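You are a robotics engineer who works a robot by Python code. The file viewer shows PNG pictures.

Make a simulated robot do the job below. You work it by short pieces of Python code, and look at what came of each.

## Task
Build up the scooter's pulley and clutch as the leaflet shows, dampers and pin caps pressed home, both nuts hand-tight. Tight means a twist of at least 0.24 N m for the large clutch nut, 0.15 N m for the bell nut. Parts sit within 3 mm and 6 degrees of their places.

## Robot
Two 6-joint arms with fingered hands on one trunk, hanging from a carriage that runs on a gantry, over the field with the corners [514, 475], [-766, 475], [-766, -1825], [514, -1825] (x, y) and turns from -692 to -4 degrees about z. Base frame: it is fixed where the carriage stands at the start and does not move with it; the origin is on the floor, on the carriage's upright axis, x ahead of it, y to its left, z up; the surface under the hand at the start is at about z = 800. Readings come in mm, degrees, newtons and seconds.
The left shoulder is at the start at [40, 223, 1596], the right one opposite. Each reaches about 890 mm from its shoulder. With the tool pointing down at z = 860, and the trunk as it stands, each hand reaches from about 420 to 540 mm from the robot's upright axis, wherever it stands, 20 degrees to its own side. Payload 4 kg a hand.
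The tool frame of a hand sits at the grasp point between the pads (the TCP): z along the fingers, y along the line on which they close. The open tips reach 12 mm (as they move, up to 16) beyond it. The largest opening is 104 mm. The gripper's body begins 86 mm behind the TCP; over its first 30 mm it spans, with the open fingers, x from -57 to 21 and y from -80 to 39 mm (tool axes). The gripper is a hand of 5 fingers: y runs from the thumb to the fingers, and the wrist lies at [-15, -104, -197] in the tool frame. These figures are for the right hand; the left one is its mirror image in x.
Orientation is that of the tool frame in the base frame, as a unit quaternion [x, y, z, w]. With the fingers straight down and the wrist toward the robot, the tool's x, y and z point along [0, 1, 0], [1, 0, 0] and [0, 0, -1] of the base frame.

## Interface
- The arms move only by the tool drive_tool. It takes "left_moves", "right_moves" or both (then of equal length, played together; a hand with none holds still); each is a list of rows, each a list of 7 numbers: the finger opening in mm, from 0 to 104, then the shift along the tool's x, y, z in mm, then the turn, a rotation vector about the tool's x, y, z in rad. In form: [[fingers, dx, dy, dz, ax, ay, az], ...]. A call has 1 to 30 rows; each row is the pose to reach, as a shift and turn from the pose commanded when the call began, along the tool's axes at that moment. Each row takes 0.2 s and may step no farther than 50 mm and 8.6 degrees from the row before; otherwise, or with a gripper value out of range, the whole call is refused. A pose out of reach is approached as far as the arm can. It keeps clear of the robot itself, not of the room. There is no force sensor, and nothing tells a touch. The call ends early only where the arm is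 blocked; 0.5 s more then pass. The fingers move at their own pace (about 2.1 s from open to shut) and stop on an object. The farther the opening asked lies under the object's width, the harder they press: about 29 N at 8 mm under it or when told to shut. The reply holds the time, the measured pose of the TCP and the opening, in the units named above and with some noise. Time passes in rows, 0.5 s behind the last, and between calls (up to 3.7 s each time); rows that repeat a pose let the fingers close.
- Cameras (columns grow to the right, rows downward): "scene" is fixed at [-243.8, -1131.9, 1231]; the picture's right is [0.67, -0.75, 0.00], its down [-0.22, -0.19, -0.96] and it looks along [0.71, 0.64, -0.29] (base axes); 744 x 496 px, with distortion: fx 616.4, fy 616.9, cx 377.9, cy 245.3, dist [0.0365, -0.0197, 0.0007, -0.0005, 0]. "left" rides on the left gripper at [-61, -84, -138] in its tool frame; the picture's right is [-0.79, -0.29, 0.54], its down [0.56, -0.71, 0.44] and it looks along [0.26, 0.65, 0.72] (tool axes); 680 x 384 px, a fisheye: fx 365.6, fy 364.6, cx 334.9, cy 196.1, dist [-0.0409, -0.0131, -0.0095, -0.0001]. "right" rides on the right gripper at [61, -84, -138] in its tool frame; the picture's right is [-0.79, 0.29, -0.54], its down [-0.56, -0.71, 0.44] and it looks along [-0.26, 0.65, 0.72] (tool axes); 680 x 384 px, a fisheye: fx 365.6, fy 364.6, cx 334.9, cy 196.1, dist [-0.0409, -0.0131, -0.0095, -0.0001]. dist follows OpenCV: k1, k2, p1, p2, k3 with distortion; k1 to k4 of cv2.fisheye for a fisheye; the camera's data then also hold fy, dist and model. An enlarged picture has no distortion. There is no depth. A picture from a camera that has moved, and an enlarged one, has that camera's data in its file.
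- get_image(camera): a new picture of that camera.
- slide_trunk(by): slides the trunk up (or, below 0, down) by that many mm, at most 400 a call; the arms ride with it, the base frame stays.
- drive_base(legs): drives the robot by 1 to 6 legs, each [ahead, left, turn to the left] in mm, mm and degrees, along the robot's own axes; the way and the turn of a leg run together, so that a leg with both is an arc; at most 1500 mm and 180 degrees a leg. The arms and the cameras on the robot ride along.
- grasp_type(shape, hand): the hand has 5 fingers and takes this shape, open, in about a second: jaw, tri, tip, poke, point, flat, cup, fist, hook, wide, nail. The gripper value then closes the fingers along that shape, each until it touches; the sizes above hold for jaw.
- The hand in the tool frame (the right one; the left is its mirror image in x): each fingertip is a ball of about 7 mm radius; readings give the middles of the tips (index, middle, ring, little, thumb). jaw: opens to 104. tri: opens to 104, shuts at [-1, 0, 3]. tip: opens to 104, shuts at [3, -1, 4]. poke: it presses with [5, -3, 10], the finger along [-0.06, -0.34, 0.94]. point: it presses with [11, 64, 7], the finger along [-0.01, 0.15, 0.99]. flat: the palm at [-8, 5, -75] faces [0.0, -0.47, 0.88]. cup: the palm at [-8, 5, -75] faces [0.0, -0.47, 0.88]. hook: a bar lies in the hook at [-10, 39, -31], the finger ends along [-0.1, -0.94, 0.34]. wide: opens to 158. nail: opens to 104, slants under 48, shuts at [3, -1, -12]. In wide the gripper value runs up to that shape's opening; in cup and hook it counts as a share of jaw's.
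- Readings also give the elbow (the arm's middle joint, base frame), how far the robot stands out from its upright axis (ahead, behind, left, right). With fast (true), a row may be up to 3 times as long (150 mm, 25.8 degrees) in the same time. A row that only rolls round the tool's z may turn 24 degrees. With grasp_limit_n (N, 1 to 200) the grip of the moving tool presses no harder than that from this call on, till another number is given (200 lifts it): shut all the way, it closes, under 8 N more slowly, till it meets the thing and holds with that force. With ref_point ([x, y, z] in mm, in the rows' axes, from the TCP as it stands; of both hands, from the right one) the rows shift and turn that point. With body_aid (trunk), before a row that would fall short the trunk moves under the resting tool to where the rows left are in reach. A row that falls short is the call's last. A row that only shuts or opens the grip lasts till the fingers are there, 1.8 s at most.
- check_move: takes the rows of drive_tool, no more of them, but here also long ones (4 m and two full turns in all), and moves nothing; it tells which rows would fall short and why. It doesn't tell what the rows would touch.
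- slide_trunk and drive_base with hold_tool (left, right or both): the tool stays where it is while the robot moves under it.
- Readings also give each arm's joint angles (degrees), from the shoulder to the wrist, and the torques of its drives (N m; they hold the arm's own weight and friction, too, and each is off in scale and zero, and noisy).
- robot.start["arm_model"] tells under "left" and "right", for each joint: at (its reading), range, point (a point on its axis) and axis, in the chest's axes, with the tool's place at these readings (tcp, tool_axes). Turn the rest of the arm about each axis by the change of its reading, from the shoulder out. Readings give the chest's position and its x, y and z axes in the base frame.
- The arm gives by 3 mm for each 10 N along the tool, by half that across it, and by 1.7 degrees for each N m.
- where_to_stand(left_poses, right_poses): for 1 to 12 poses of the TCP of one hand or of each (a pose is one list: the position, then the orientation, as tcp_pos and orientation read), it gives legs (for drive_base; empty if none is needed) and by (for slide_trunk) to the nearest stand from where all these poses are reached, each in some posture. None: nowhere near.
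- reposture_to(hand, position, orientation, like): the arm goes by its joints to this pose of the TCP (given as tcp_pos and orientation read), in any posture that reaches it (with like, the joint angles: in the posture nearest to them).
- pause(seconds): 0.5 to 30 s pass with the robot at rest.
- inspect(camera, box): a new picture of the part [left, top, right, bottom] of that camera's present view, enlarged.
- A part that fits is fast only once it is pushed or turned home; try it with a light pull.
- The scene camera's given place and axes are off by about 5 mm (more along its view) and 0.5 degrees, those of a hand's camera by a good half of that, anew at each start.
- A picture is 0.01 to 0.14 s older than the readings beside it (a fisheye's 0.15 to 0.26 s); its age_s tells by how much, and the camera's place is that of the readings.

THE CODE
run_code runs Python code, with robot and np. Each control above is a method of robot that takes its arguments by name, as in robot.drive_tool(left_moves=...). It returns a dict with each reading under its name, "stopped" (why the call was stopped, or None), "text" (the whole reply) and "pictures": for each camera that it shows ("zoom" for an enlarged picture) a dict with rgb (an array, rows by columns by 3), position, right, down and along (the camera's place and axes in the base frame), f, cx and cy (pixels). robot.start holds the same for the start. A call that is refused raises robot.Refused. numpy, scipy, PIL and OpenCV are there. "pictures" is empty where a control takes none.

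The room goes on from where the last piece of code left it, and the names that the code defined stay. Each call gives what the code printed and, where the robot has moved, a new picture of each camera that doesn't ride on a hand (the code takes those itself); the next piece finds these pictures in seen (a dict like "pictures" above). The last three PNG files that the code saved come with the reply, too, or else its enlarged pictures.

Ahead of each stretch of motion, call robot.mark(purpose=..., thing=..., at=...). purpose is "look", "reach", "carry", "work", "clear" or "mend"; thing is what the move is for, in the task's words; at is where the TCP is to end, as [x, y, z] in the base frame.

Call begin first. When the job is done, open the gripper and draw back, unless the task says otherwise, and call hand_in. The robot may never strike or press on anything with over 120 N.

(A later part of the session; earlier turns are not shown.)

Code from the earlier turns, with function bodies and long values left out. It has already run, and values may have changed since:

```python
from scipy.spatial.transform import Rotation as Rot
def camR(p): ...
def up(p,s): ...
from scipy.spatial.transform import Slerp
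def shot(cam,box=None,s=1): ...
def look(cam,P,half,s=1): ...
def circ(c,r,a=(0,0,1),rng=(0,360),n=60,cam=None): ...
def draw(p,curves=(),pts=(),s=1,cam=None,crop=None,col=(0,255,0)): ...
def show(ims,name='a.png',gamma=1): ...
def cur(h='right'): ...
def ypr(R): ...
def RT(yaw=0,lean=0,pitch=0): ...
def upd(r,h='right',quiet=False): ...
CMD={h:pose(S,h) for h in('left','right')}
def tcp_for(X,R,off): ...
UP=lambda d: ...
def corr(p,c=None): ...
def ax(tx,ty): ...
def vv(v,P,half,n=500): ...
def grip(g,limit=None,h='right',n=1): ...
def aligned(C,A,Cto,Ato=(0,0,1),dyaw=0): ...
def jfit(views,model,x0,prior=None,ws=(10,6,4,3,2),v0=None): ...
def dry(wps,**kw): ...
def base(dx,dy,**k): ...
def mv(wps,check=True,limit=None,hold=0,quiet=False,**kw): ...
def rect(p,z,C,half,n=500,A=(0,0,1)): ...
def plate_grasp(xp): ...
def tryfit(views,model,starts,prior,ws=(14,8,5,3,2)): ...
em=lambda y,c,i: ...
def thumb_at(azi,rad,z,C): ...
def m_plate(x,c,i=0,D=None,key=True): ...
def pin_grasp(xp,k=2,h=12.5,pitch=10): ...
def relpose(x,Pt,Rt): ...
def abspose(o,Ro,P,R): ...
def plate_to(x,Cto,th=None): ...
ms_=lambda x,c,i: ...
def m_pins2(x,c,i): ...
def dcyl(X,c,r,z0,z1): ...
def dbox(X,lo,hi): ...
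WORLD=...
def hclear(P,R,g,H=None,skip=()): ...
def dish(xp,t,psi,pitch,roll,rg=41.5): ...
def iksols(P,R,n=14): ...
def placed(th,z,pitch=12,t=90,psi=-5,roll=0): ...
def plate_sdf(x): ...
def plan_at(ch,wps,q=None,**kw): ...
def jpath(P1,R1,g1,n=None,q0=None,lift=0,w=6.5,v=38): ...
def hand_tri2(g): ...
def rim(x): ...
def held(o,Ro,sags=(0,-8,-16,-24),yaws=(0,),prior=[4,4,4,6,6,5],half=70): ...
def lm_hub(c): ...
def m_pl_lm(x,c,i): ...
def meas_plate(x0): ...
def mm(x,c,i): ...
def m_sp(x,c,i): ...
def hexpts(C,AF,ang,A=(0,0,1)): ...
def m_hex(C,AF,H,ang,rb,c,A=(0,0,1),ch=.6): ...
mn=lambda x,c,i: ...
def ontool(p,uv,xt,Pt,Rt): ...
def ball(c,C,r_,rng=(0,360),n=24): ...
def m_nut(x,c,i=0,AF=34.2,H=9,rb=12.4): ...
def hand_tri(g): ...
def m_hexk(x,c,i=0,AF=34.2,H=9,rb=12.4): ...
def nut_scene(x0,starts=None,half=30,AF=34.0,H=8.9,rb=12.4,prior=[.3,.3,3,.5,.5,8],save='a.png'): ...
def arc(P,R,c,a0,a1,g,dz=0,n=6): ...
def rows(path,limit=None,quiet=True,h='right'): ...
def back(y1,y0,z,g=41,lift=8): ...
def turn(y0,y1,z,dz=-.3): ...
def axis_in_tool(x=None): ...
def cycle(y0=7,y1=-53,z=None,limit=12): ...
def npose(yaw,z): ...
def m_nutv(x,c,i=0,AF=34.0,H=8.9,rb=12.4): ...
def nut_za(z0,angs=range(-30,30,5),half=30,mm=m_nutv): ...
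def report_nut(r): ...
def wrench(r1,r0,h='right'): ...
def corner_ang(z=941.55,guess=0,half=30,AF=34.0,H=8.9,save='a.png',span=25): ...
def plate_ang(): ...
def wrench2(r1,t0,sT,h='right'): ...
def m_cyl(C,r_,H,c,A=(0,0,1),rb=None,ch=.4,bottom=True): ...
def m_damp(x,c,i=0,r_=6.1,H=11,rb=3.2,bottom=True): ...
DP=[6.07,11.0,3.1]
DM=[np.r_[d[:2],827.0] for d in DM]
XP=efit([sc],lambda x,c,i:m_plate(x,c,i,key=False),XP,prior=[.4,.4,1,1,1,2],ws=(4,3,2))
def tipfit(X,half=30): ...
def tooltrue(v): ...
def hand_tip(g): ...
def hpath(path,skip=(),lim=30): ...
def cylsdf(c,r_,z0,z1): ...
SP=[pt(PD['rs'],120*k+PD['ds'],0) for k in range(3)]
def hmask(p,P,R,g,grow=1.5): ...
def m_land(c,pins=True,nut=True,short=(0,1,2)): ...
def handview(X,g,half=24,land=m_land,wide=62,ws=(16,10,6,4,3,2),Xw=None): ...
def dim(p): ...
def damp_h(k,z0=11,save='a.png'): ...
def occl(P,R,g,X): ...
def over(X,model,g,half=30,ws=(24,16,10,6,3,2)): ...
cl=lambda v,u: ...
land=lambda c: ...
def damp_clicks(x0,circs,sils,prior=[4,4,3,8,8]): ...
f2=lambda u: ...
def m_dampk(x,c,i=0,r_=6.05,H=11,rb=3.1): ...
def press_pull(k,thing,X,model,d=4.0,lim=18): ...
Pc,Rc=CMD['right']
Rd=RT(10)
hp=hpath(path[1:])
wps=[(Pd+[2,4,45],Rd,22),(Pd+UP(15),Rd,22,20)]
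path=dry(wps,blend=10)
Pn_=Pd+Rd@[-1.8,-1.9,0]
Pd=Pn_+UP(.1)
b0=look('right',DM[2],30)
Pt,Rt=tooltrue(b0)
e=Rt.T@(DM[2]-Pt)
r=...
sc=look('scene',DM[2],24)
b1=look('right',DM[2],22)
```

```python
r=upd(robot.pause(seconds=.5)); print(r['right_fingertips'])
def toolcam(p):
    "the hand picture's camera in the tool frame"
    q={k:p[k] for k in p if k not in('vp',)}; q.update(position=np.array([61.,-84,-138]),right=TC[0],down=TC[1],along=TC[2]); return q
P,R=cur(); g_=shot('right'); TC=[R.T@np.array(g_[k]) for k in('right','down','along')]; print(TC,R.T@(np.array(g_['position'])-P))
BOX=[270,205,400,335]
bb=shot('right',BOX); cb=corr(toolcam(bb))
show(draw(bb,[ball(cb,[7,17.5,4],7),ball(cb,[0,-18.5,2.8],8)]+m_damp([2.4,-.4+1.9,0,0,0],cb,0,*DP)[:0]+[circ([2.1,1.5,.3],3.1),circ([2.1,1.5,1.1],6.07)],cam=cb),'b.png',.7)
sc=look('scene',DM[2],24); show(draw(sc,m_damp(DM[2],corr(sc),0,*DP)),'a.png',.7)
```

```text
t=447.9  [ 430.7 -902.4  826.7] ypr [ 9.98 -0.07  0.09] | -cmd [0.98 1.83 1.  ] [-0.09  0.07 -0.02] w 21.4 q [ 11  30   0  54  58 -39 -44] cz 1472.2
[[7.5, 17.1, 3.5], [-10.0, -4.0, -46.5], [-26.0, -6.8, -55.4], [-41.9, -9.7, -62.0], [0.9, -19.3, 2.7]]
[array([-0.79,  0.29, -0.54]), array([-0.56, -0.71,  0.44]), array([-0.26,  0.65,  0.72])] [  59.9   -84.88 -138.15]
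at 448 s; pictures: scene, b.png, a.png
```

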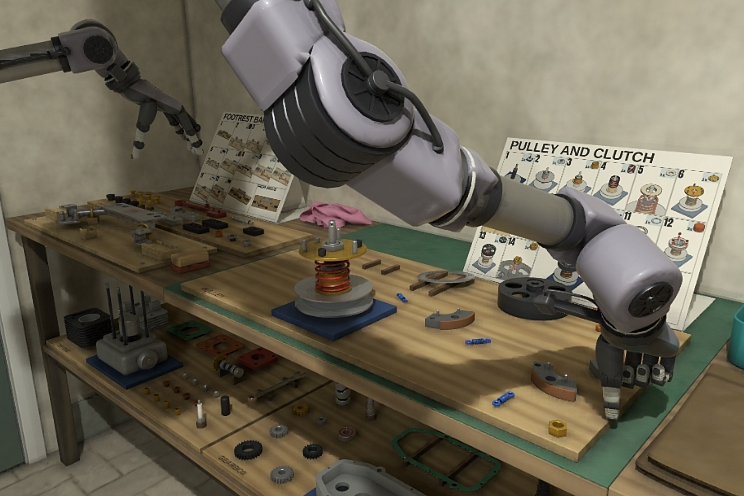

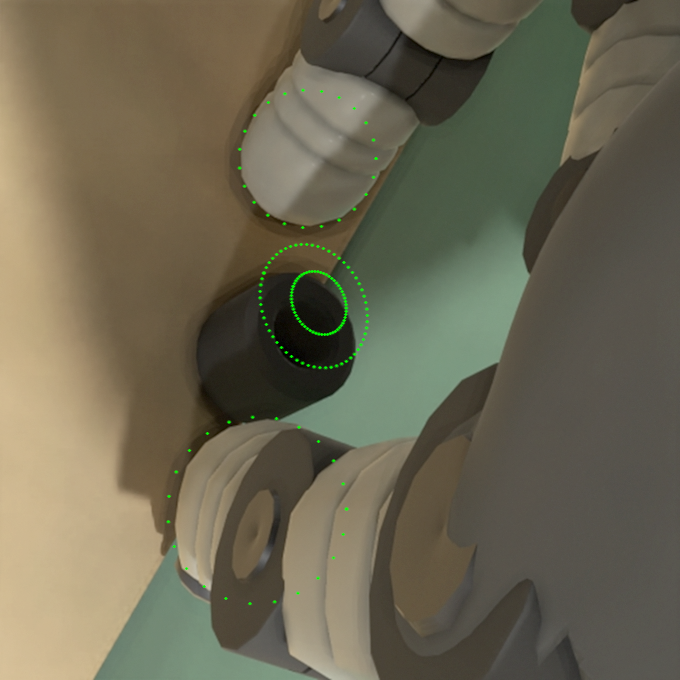

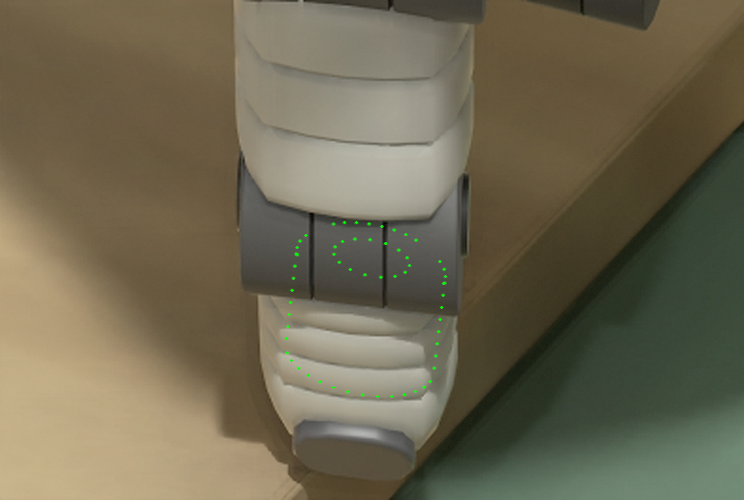

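```python
TCM=np.array(TC); u_,_,v_=np.linalg.svd(TCM); TCM=u_@v_
def tooltrue(v):
    c=corr(v); c0=corr(toolcam(v)); R=camR(c).T@camR(c0); P=c['position']-R@c0['position']; return P+R@[.3,-1.9,-.3],R
print(tooltrue(b0)[0],tooltrue(b0)[1].T@(DM[2]-tooltrue(b0)[0]))
r=grip(0,limit=6,n=2)
bb=shot('right',BOX); cb=corr(toolcam(bb))
show(draw(bb,[circ([2.5,-2.3,.3],3.1),circ([2.5,-2.3,1.1],6.07),circ([2.5,-2.3,10.5],6.07)],cam=cb),'b.png',.7)
```

```text
[ 430.05 -903.37  827.07] [ 2.15 -0.43  0.07]
t=449.6  [ 430.8 -902.5  826.1] ypr [ 9.98 -0.07  0.09] | -cmd [1.08 1.73 0.4 ] [-0.09  0.07 -0.02] w 3.6 q [ 11  30   0  54  58 -39 -45] cz 1472.2
   tips [[6.3, 7.6, 3.4], [-9.3, -3.4, -54.2]] [-2.2, -12.4, 3.8]
at 450 s; pictures: scene, b.png
```

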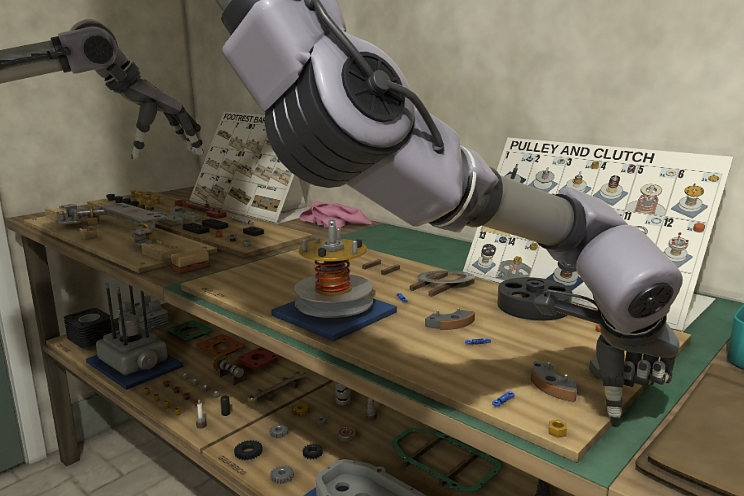

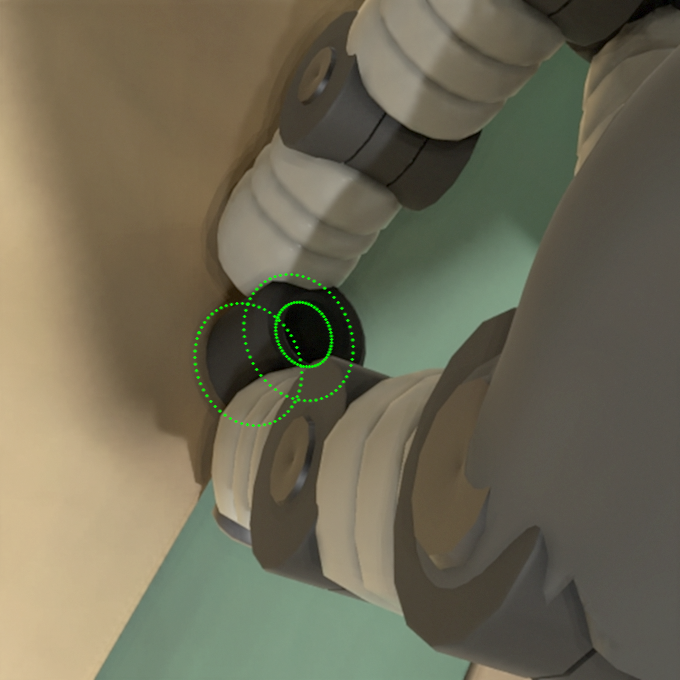

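```python
Pc,Rc=CMD['right']; Rh=RT(20); Ph=tcp_for(SP[2]+UP(24),Rh,[1.6,-.6,.3])+[1,2,0]
robot.mark(purpose='carry',thing='damper',at=[float(v) for v in Ph+UP(-13)])
r=mv([(Pc+UP(14),Rc,0,10),([428,-850,930],RT(15),0,30)],blend=8)
r=base(4,268)
wps=[([422,-480,1008],Rh,0,35),(Ph+[0,-8,52],Rh,0,35),(Ph+[0,1,25],Rh,0,20),(Ph,Rh,0,12)]
path=dry(wps,blend=12); hp=hpath(path); print(hp); assert min(hp.values())>2
r=mv(wps,blend=12,hold=2); print(r['right_fingertips'])
land=lambda c:m_land(c,short=(2,))
sc=look('scene',SP[2]+UP(17),22)
w,b0=handview(SP[2]+UP(18),8,20,land=land,Xw=SP[2]*.7+XP[:3]*.3)
Pt,Rt=tooltrue(w); x0=np.r_[Pt+Rt@[1.6,-.6,.3],0,0]; print(x0[:3]-SP[2])
show([draw(v,land(corr(v))+m_damp(x0,corr(v),0,*DP)) for v in(sc,b0)],'a.png',.6); show(draw(dim(w),land(corr(w))),'b.png',.7)
```

```text
t=451.4  [ 430.2 -847.6  929.5] ypr [14.95 -0.32  0.04] | -cmd [ 2.2  2.4 -0.5] [-0.32 -0.04 -0.05] w 4.8 q [ -3  34   0  89  46 -51 -20] cz 1472.2
base [ -27.1 -390.7   -0.3] -> [ -23.3 -121.9   -0.4]
t=453.6  [ 434.5 -581.1  930.2] ypr [14.95 -0.25 -0.05] | -cmd [1.35 0.05 0.1 ] [-0.12 -0.06 -0.02] w 4.8 q [ -3  34   0  89  46 -51 -20] cz 1471.9
12 rows; ik err 0.0 q [ -7.   7.  92.  19. -74. -19.] [ -4.  34. 115.  45. -52. -10.] step 8.0 {'spindle': (19, 'tip'), 'sleeve': (20, 'tip'), 'hub': (20, 'tip'), 'plate': (-8, 'tip')}
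every row is in reach
{'spring': 18.6, 'thread': 17.9, 'spindle': 18.2, 'plate': 5.5, 'cnut': 14.0, 'pins': 23.4}
t=457.1  [ 426.6 -394.2  957.6] ypr [19.79 -0.07  0.09] | -cmd [ 1.54 -1.73  0.76] [-0.09  0.07 -0.21] w 4.1 q [ -4   7   0 107  19 -67 -19] cz 1471.9
[[6.3, 7.6, 3.4], [-9.9, -3.3, -59.6], [-27.3, -3.8, -66.5], [-43.3, -7.7, -71.1], [0.2, -12.9, 2.9]]
fit [ 0.    0.    0.   -0.    0.39 -1.23  1.29] ['28% in, med 0.56']
[ 1.22  1.73 24.79]
at 457 s; pictures: scene, a.png, b.png
```

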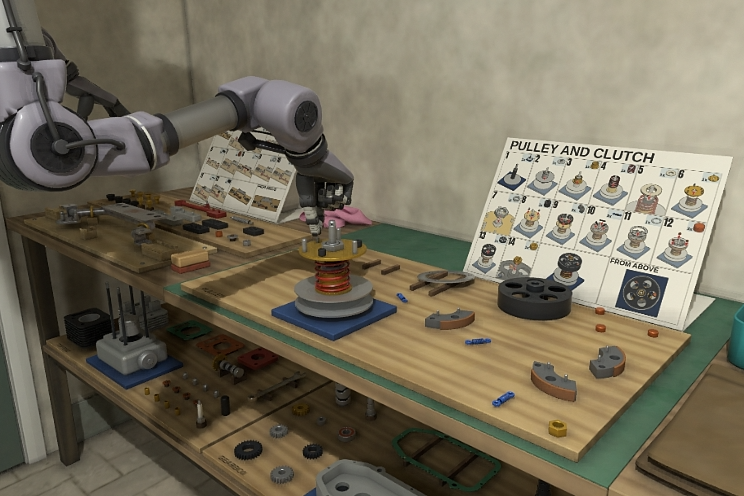

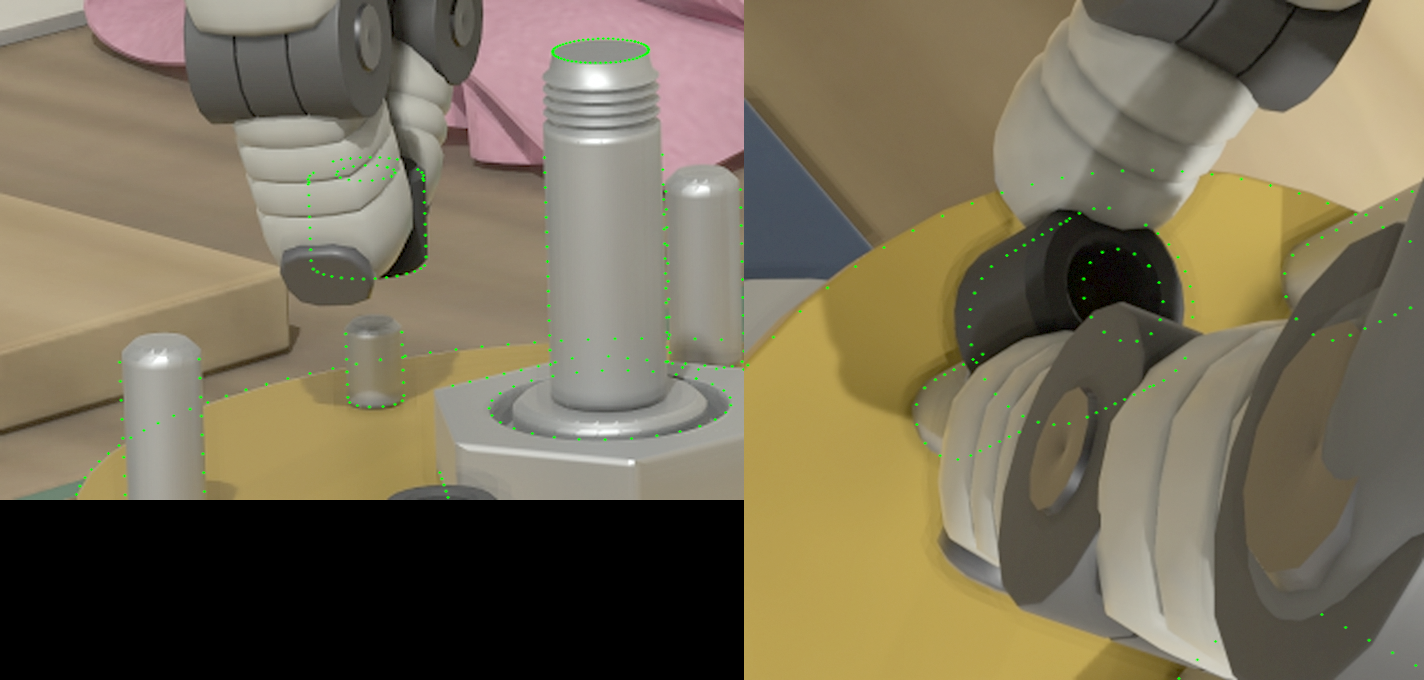

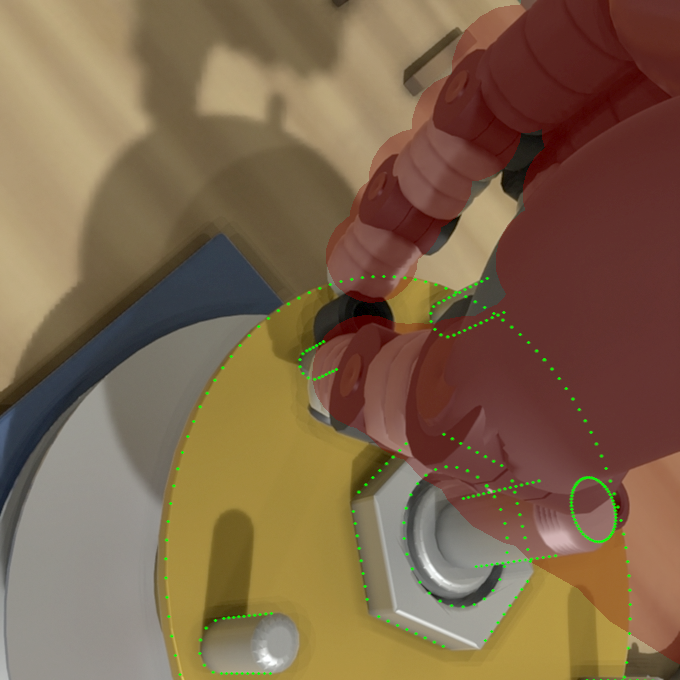

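```python
sc3=up(sc,1.5); f2=lambda u:((u[0]+.5)*1.5-.5,(u[1]+.5)*1.5-.5)
xd=damp_clicks(x0,[(b0,0,(324,287)),(b0,0,(355,243)),(b0,0,(407,290)),(b0,0,(340,322)),(b0,1,(440,300)),(b0,1,(425,245)),(b0,2,(211,312)),(b0,2,(222,268)),(b0,2,(228,365)),(sc3,6,f2((400,275))),(sc3,5,f2((408,161)))],[(b0,(285,227)),(sc3,f2((427,180))),(sc3,f2((427.5,220))),(sc3,f2((428,255)))])
bot=xd[:3]-ax(*xd[3:])*11-SP[2]; print(bot)
show([draw(v,m_dampk(xd,corr(v))) for v in(sc,b0)],'a.png',.6)
```

```text
pfit [ 424.33 -390.75  956.76   -4.1    -1.94] rms 3.6
[ 2.16  2.8  13.25]
at 457 s; pictures: a.png
```

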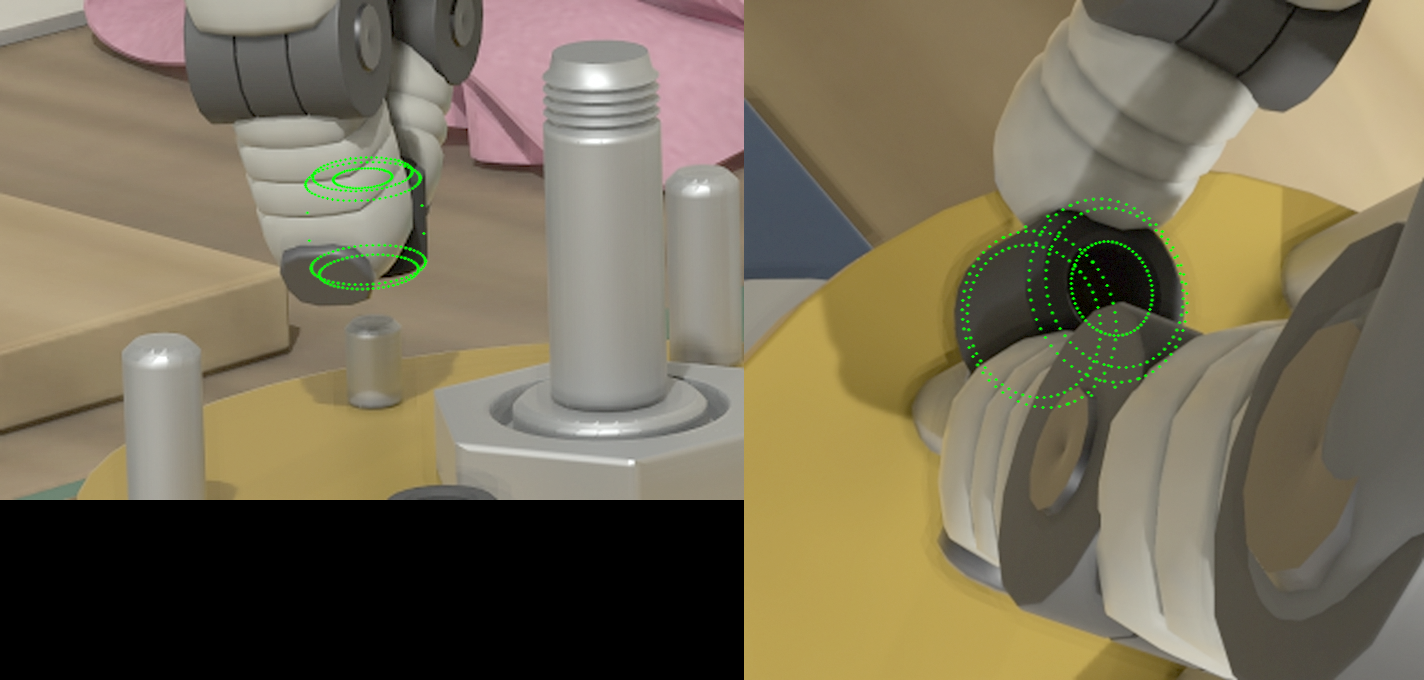

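```python
Bd=xd[:3]-ax(*xd[3:])*11; P1,R1=aligned(Bd,ax(-2.5,-1.2),Bd+[-2.1,-2.7,-1.8]); print(ypr(R1))
r=mv([(P1,R1,0,1.6),(P1+UP(-5),R1,0,2),(P1+UP(-10.8),R1,0,2.2)],blend=.5,w=1.5,hold=1); print(r['right_fingertips'],r['right_joint torques'])
sc=look('scene',SP[2]+UP(10),22); show(draw(sc,m_damp(SP[2]+UP(11),corr(sc),0,*DP)),'a.png',.6)
b1=look('right',SP[2]+UP(8),22); show(b1,'b.png',.6)
```

```text
[19.99 -0.27  2.76]
t=459.3  [ 426.6 -396.4  946.9] ypr [19.63 -0.13  2.57] | -cmd [ 3.16 -1.46  2.62] [ 0.2  -0.13 -0.37] w 4.1 q [ -3   7   0 105  18 -69 -19] cz 1471.9
[[5.6, 6.8, 4.3], [-9.9, -3.3, -59.6], [-27.3, -3.8, -66.5], [-43.3, -7.7, -71.1], [-0.7, -13.7, 3.3]] [6.15, 2.03, -0.15, 5.0, -0.62, 0.16, -0.21]
at 459 s; pictures: scene, a.png, b.png
```

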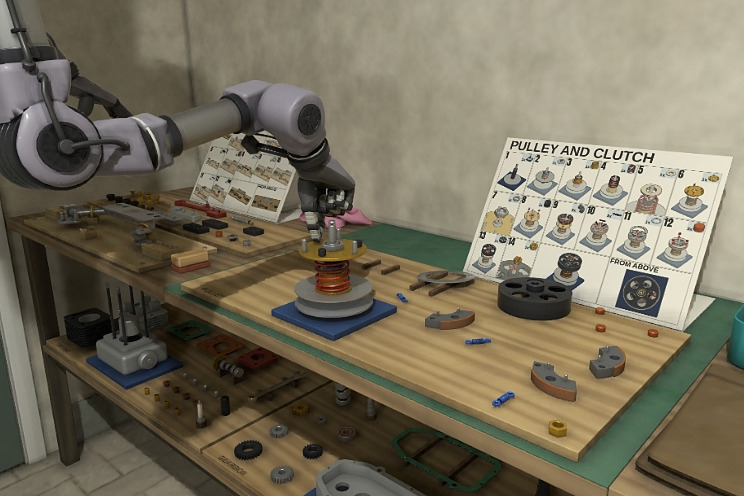

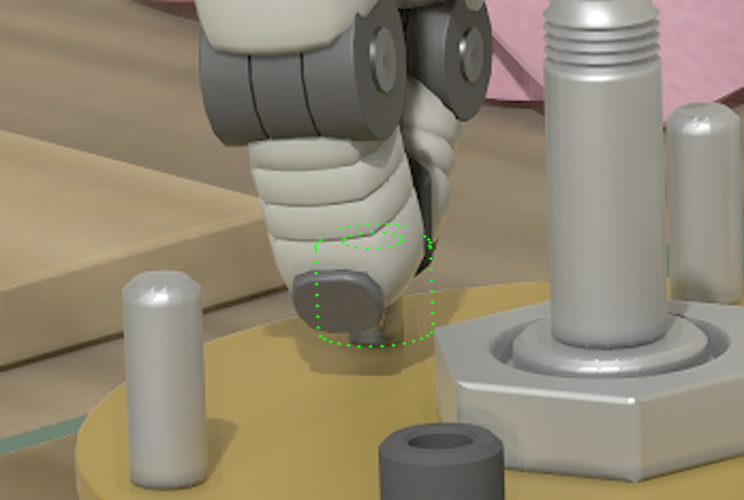

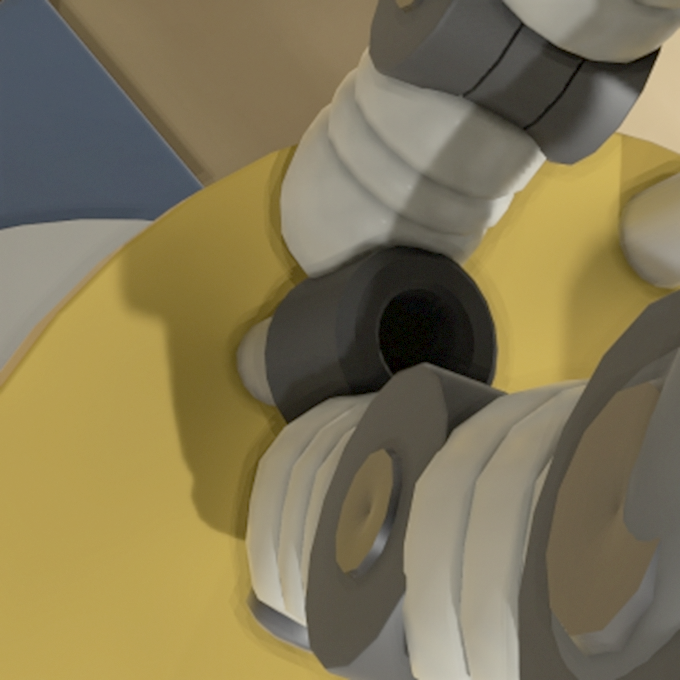

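```python
sc=look('scene',SP[2]+UP(12),22)
w,b0=handview(SP[2]+UP(12),8,20,land=land,Xw=SP[2]*.7+XP[:3]*.3)
x0=np.r_[SP[2]+[-1,-1,19],-8,-3]
show([draw(v,land(corr(v))+[circ(SP[2]+UP(9),2.1)]) for v in(sc,b0)],'a.png',.6)
```

```text
fit [ 0.   -0.    0.   -0.    0.73 -0.4   1.45] ['27% in, med 0.46']
at 459 s; pictures: a.png
```

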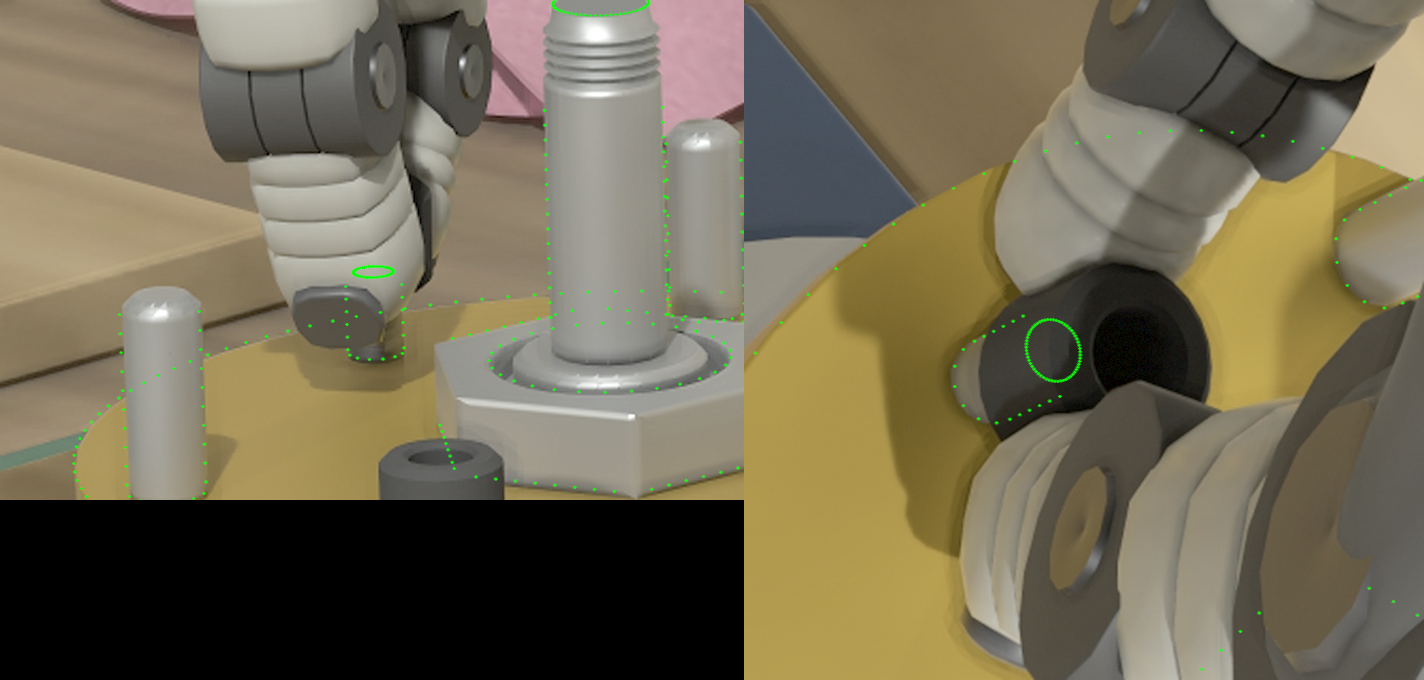

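```python
sc3=up(sc,1.5)
xd=damp_clicks(x0,[(b0,0,(349,352)),(b0,0,(385,309)),(b0,0,(444,355)),(b0,0,(365,388)),(b0,1,(467,370)),(b0,1,(440,295)),(b0,1,(390,264)),(b0,1,(318,345)),(b0,2,(236,368)),(b0,2,(247,318)),(b0,2,(255,435)),(sc3,2,f2((427,283))),(sc3,5,f2((415,170)))],[(b0,(310,283)),(sc3,f2((431,200))),(sc3,f2((432,270)))],prior=[4,4,3,15,15])
bot=xd[:3]-ax(*xd[3:])*11-SP[2]; print(bot)
show([draw(v,m_dampk(xd,corr(v))) for v in(sc,b0)],'a.png',.6)
Pt,Rt=tooltrue(w); print(Rt.T@(xd[:3]-Pt),Pt-CMD['right'][0])
```

```text
pfit [ 421.26 -395.69  952.02   -3.     -6.55] rms 2.4
[-1.12 -1.27  8.56]
[ 2.08 -2.37 -3.23] [ 0.61 -1.97  4.41]
at 459 s; pictures: a.png
```

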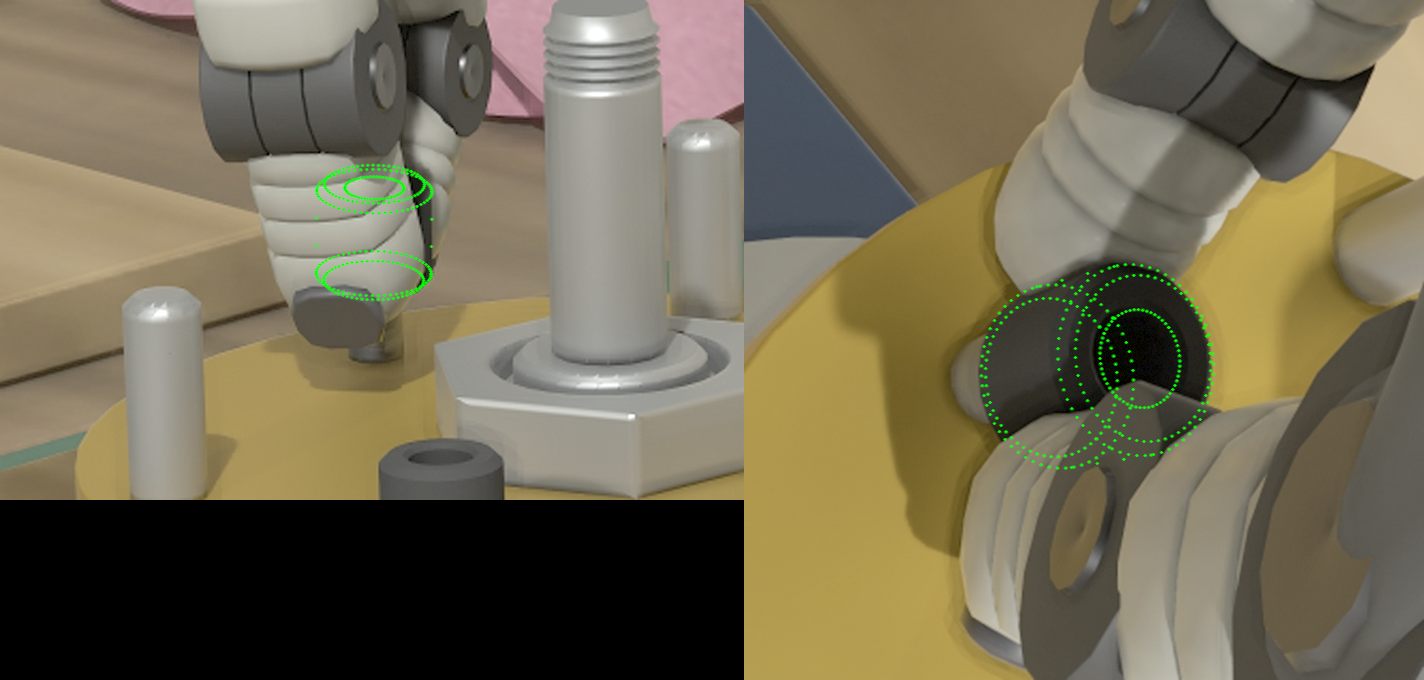

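```python
robot.mark(purpose='mend',thing='damper',at=[float(v) for v in CMD['right'][0]])
Pc,Rc=CMD['right']; Bd=xd[:3]-ax(*xd[3:])*11
Pv=Pc+[1.4,.2,3.2]; CMD_=CMD['right']; CMD['right']=(Pv,Rc); P1,R1=aligned(Bd,ax(-2.3,-5.2),Bd+[1.1,1.3,0]); CMD['right']=CMD_; print(P1-Pc,ypr(R1))
r=mv([(Pv,Rc,0,1.6),(P1,R1,0,1)],blend=.5,w=2,hold=2); print(r['right_fingertips'],r['right_joint torques'])
sc=look('scene',SP[2]+UP(12),22)
w,b0=handview(SP[2]+UP(12),8,20,land=land,Xw=SP[2]*.7+XP[:3]*.3)
x0=np.r_[SP[2]+[0,0,19.3],0,0]
show([draw(v,land(corr(v))+m_dampk(x0,corr(v))[:3]) for v in(sc,b0)],'a.png',.6)
```

```text
[2.75 2.07 3.07] [19.66 -4.38  6.67]
t=461.4  [ 427.2 -394.5  946.8] ypr [19.43 -4.46  6.69] | -cmd [ 1.   -1.64 -0.55] [-0.08 -0.01 -0.22] w 3.2 q [ -1   2   0 103   9 -72 -21] cz 1471.9
[[6.0, 8.0, 4.3], [-9.9, -3.3, -59.6], [-27.3, -3.8, -66.5], [-43.3, -7.7, -71.1], [-0.6, -12.9, 3.5]] [9.9, 1.51, 0.02, 8.04, -0.78, 0.61, -0.12]
fit [ 0.   -0.    0.    0.    0.29  0.18  0.87] ['23% in, med 0.49']
at 461 s; pictures: scene, a.png
```

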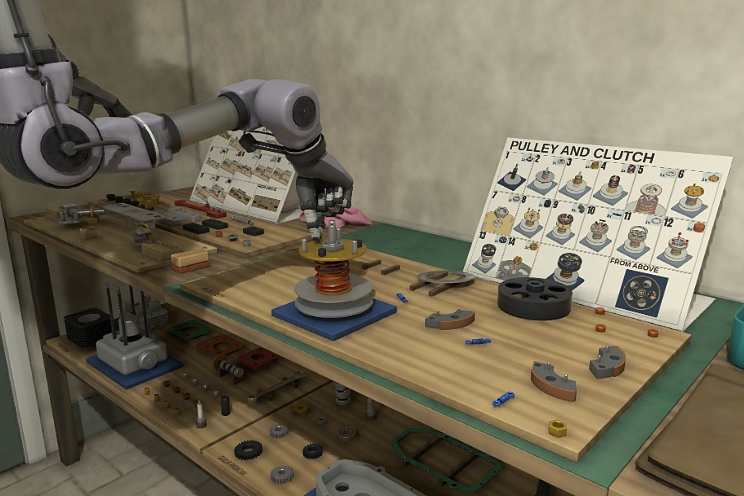

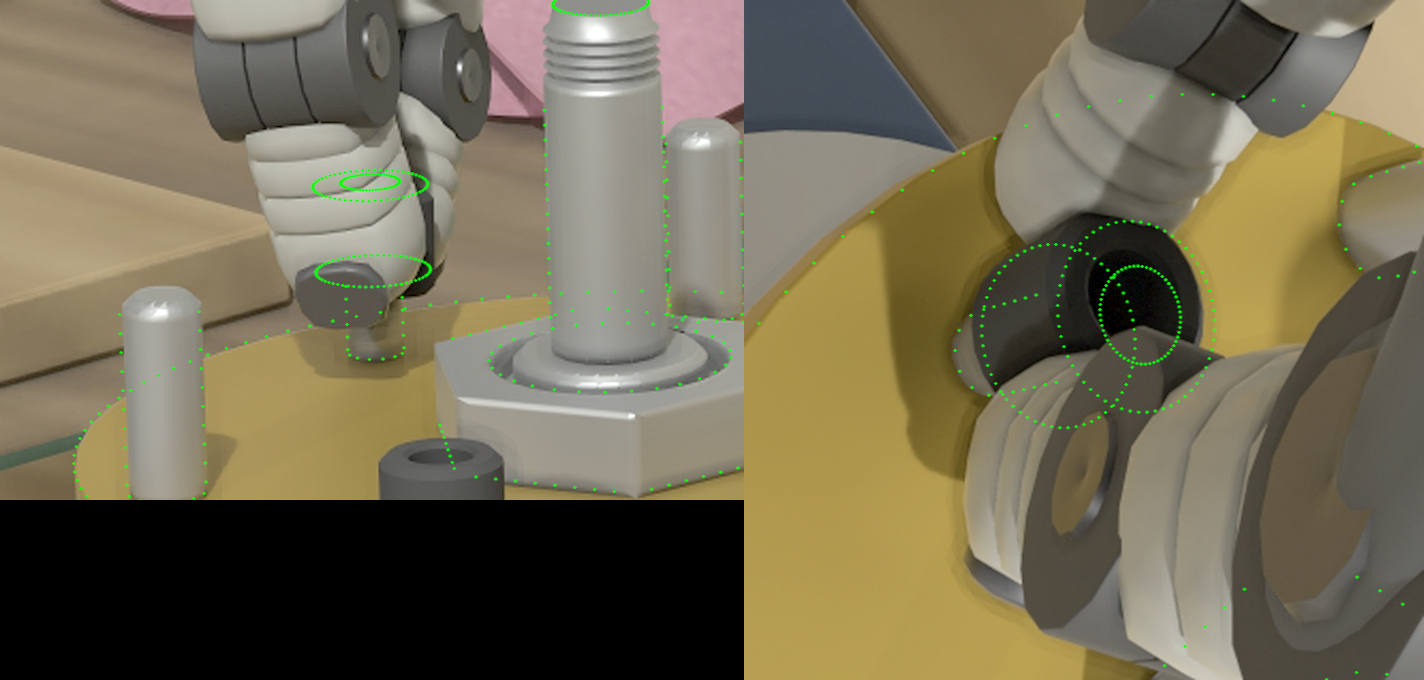

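```python
Pc,Rc=CMD['right']; R2=RT(20,-1,1)
r=rows([(Pc+UP(-1.8),Rc,0),(Pc+UP(-3.4),Rc,0),(Pc+UP(-3.4),Rc,0)],limit=6,quiet=False)
sc=look('scene',SP[2]+UP(10),22); show(draw(sc,m_damp(SP[2]+UP(11),corr(sc),0,*DP)),'c.png',.6)
Pc,Rc=CMD['right']; P2=np.r_[Pc[:2]+[-.6,0],944.4]; Rm_=Slerp([0,1],Rot.from_matrix([Rc,R2]))(.5).as_matrix()
r=rows([(Pc,Rc,18),((Pc+P2)/2+UP(.5),Rm_,18),(P2,R2,18),(P2,R2,18),(P2,R2,18)],quiet=False)
sc=look('scene',SP[2]+UP(10),22); show(draw(sc,m_damp(SP[2]+UP(11),corr(sc),0,*DP)),'a.png',.6)
w,b0=handview(SP[2]+UP(8),18,24,land=land,Xw=SP[2]*.7+XP[:3]*.3); show(draw(b0,m_dampk(np.r_[SP[2]+UP(12.2),0,0],corr(b0))[:3]),'b.png',.6)
Pt,Rt=tooltrue(w); print(Rt.T@(SP[2]+UP(12.2)-Pt))
```

```text
t=462.2  [ 427.1 -394.5  944.3] ypr [19.34 -4.49  6.53] | -cmd [ 0.9  -1.64  0.35] [-0.05 -0.17 -0.31] w 4.8 q [ -1   2   0 102   9 -72 -21] cz 1471.9
t=464.1  [ 425.1 -393.6  944.8] ypr [19.78 -0.79  1.13] | -cmd [-0.5  -0.74  0.4 ] [ 0.15  0.19 -0.22] w 16.9 q [ -4   6   0 105  17 -66 -20] cz 1470.5
fit [ 0.   -0.   -0.   -0.    0.39  0.09  0.65] ['20% in, med 0.44']
[ 2.48 -1.38  0.57]
at 464 s; pictures: scene, c.png, a.png, b.png
```

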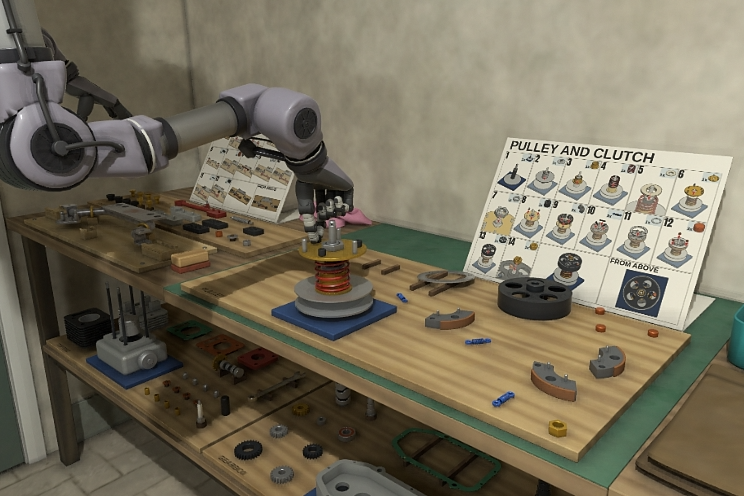

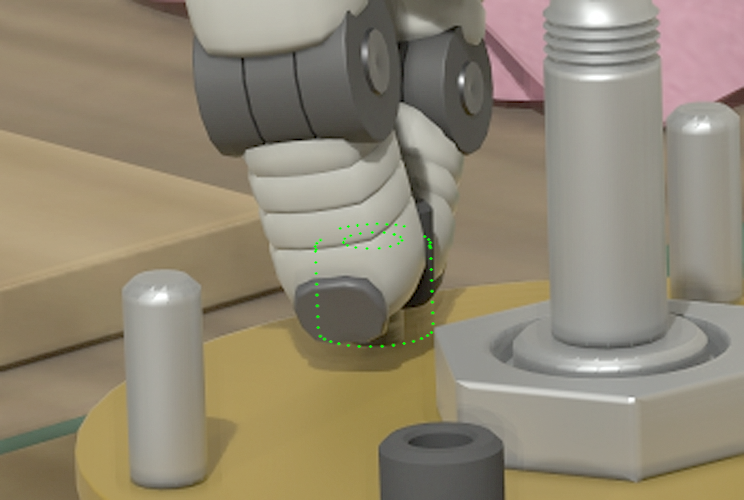

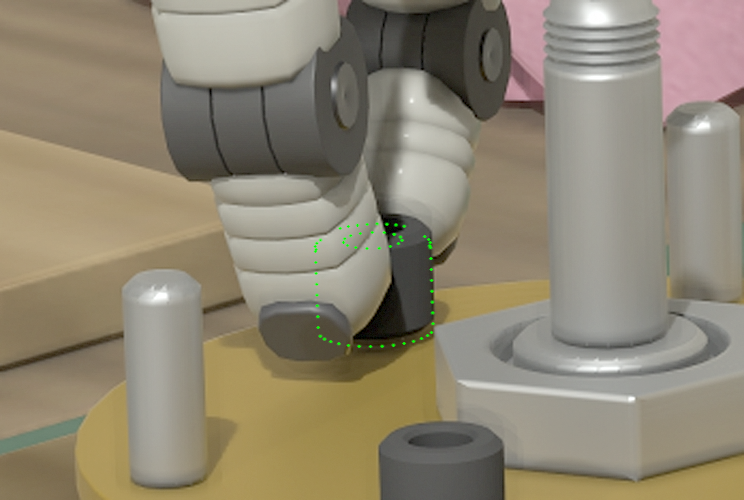

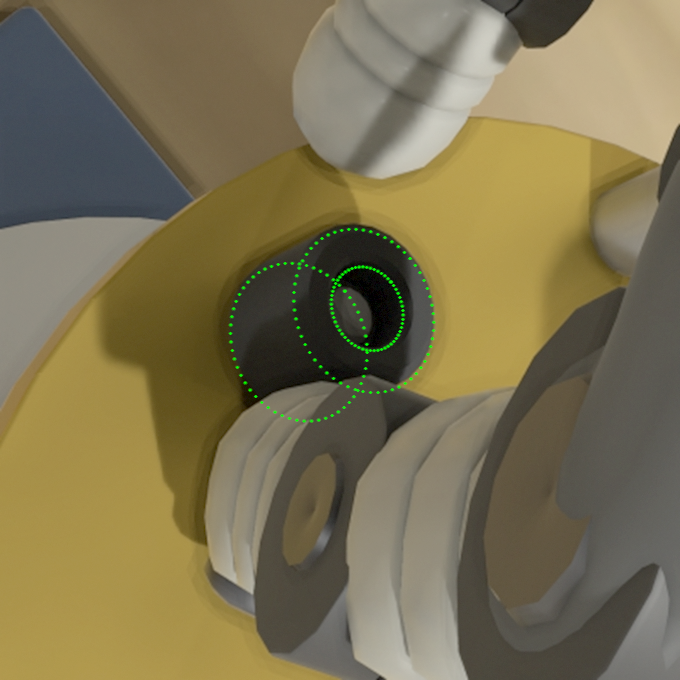

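```python
Pc,Rc=CMD['right']; P3=Pc+Rc@[0,-.8,.4]
r=rows([(P3,Rc,18),(P3,Rc,0),(P3,Rc,0)],limit=7)
r=press_pull(2,'damper',SP[2]+UP(10),lambda c:m_damp(SP[2]+UP(11),c,0,*DP),d=4.5,lim=16)
```

```text
t=467.3  [ 426.8 -394.3  942. ] ypr [19.78 -0.95  1.15] | -cmd [ 1.96 -1.15  2.49] [-0.01  0.16 -0.22] w 4.8 q [ -4   6   0 104  17 -66 -20] cz 1470.5
[  6.1   8.    3.8  -2.4 -10.8   3.3] [9.6, 2.91, -0.12, 7.01, -0.72, 0.8, -0.16]
t=468.9  [ 425.3 -395.   944.2] ypr [19.78 -1.27  1.21] | -cmd [ 0.46 -1.85 -2.31] [-0.32  0.1  -0.22] w 3.0 q [ -4   6   0 105  17 -66 -20] cz 1470.5
[  6.1   9.4   5.    0.2 -12.    3.6] [11.34, 1.54, -0.22, 9.53, -0.44, 1.07, 0.02]
at 469 s; pictures: scene, a.png
```

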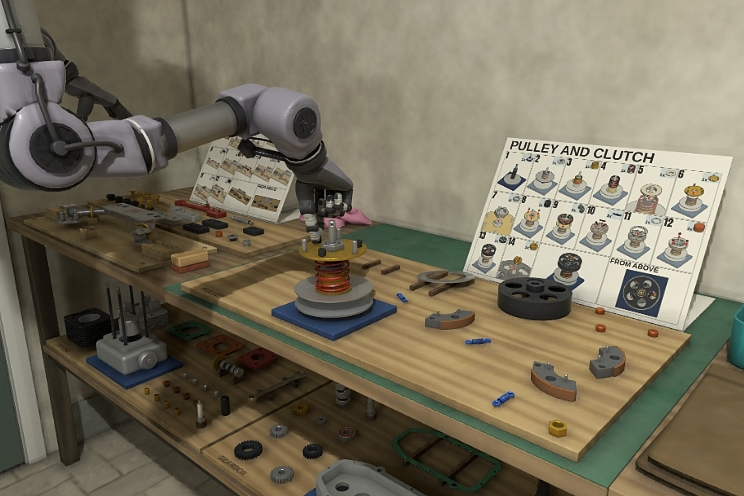

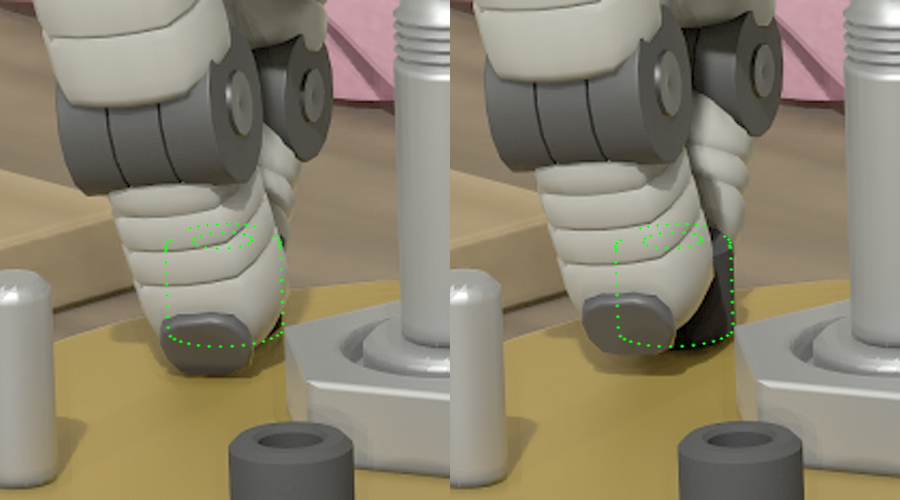

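```python
WORLD['dp2']=cylsdf(SP[2],6.1,932,943.7)
S1c=np.array([515,-606,830.])
v1=vv('d1',S1c,60,700); v2=vv('pre',S1c,60,700); s1=look('scene',S1c,36)
show([v1,v2],'a.png',.75); show([rect(v1,830.2,S1c,55,550),rect(v2,830.2,S1c,55,550),rect(s1,830.2,S1c,55,550)],'b.png',.75)
show([s1],'c.png',.75)
```

```text
at 469 s; pictures: a.png, b.png, c.png
```

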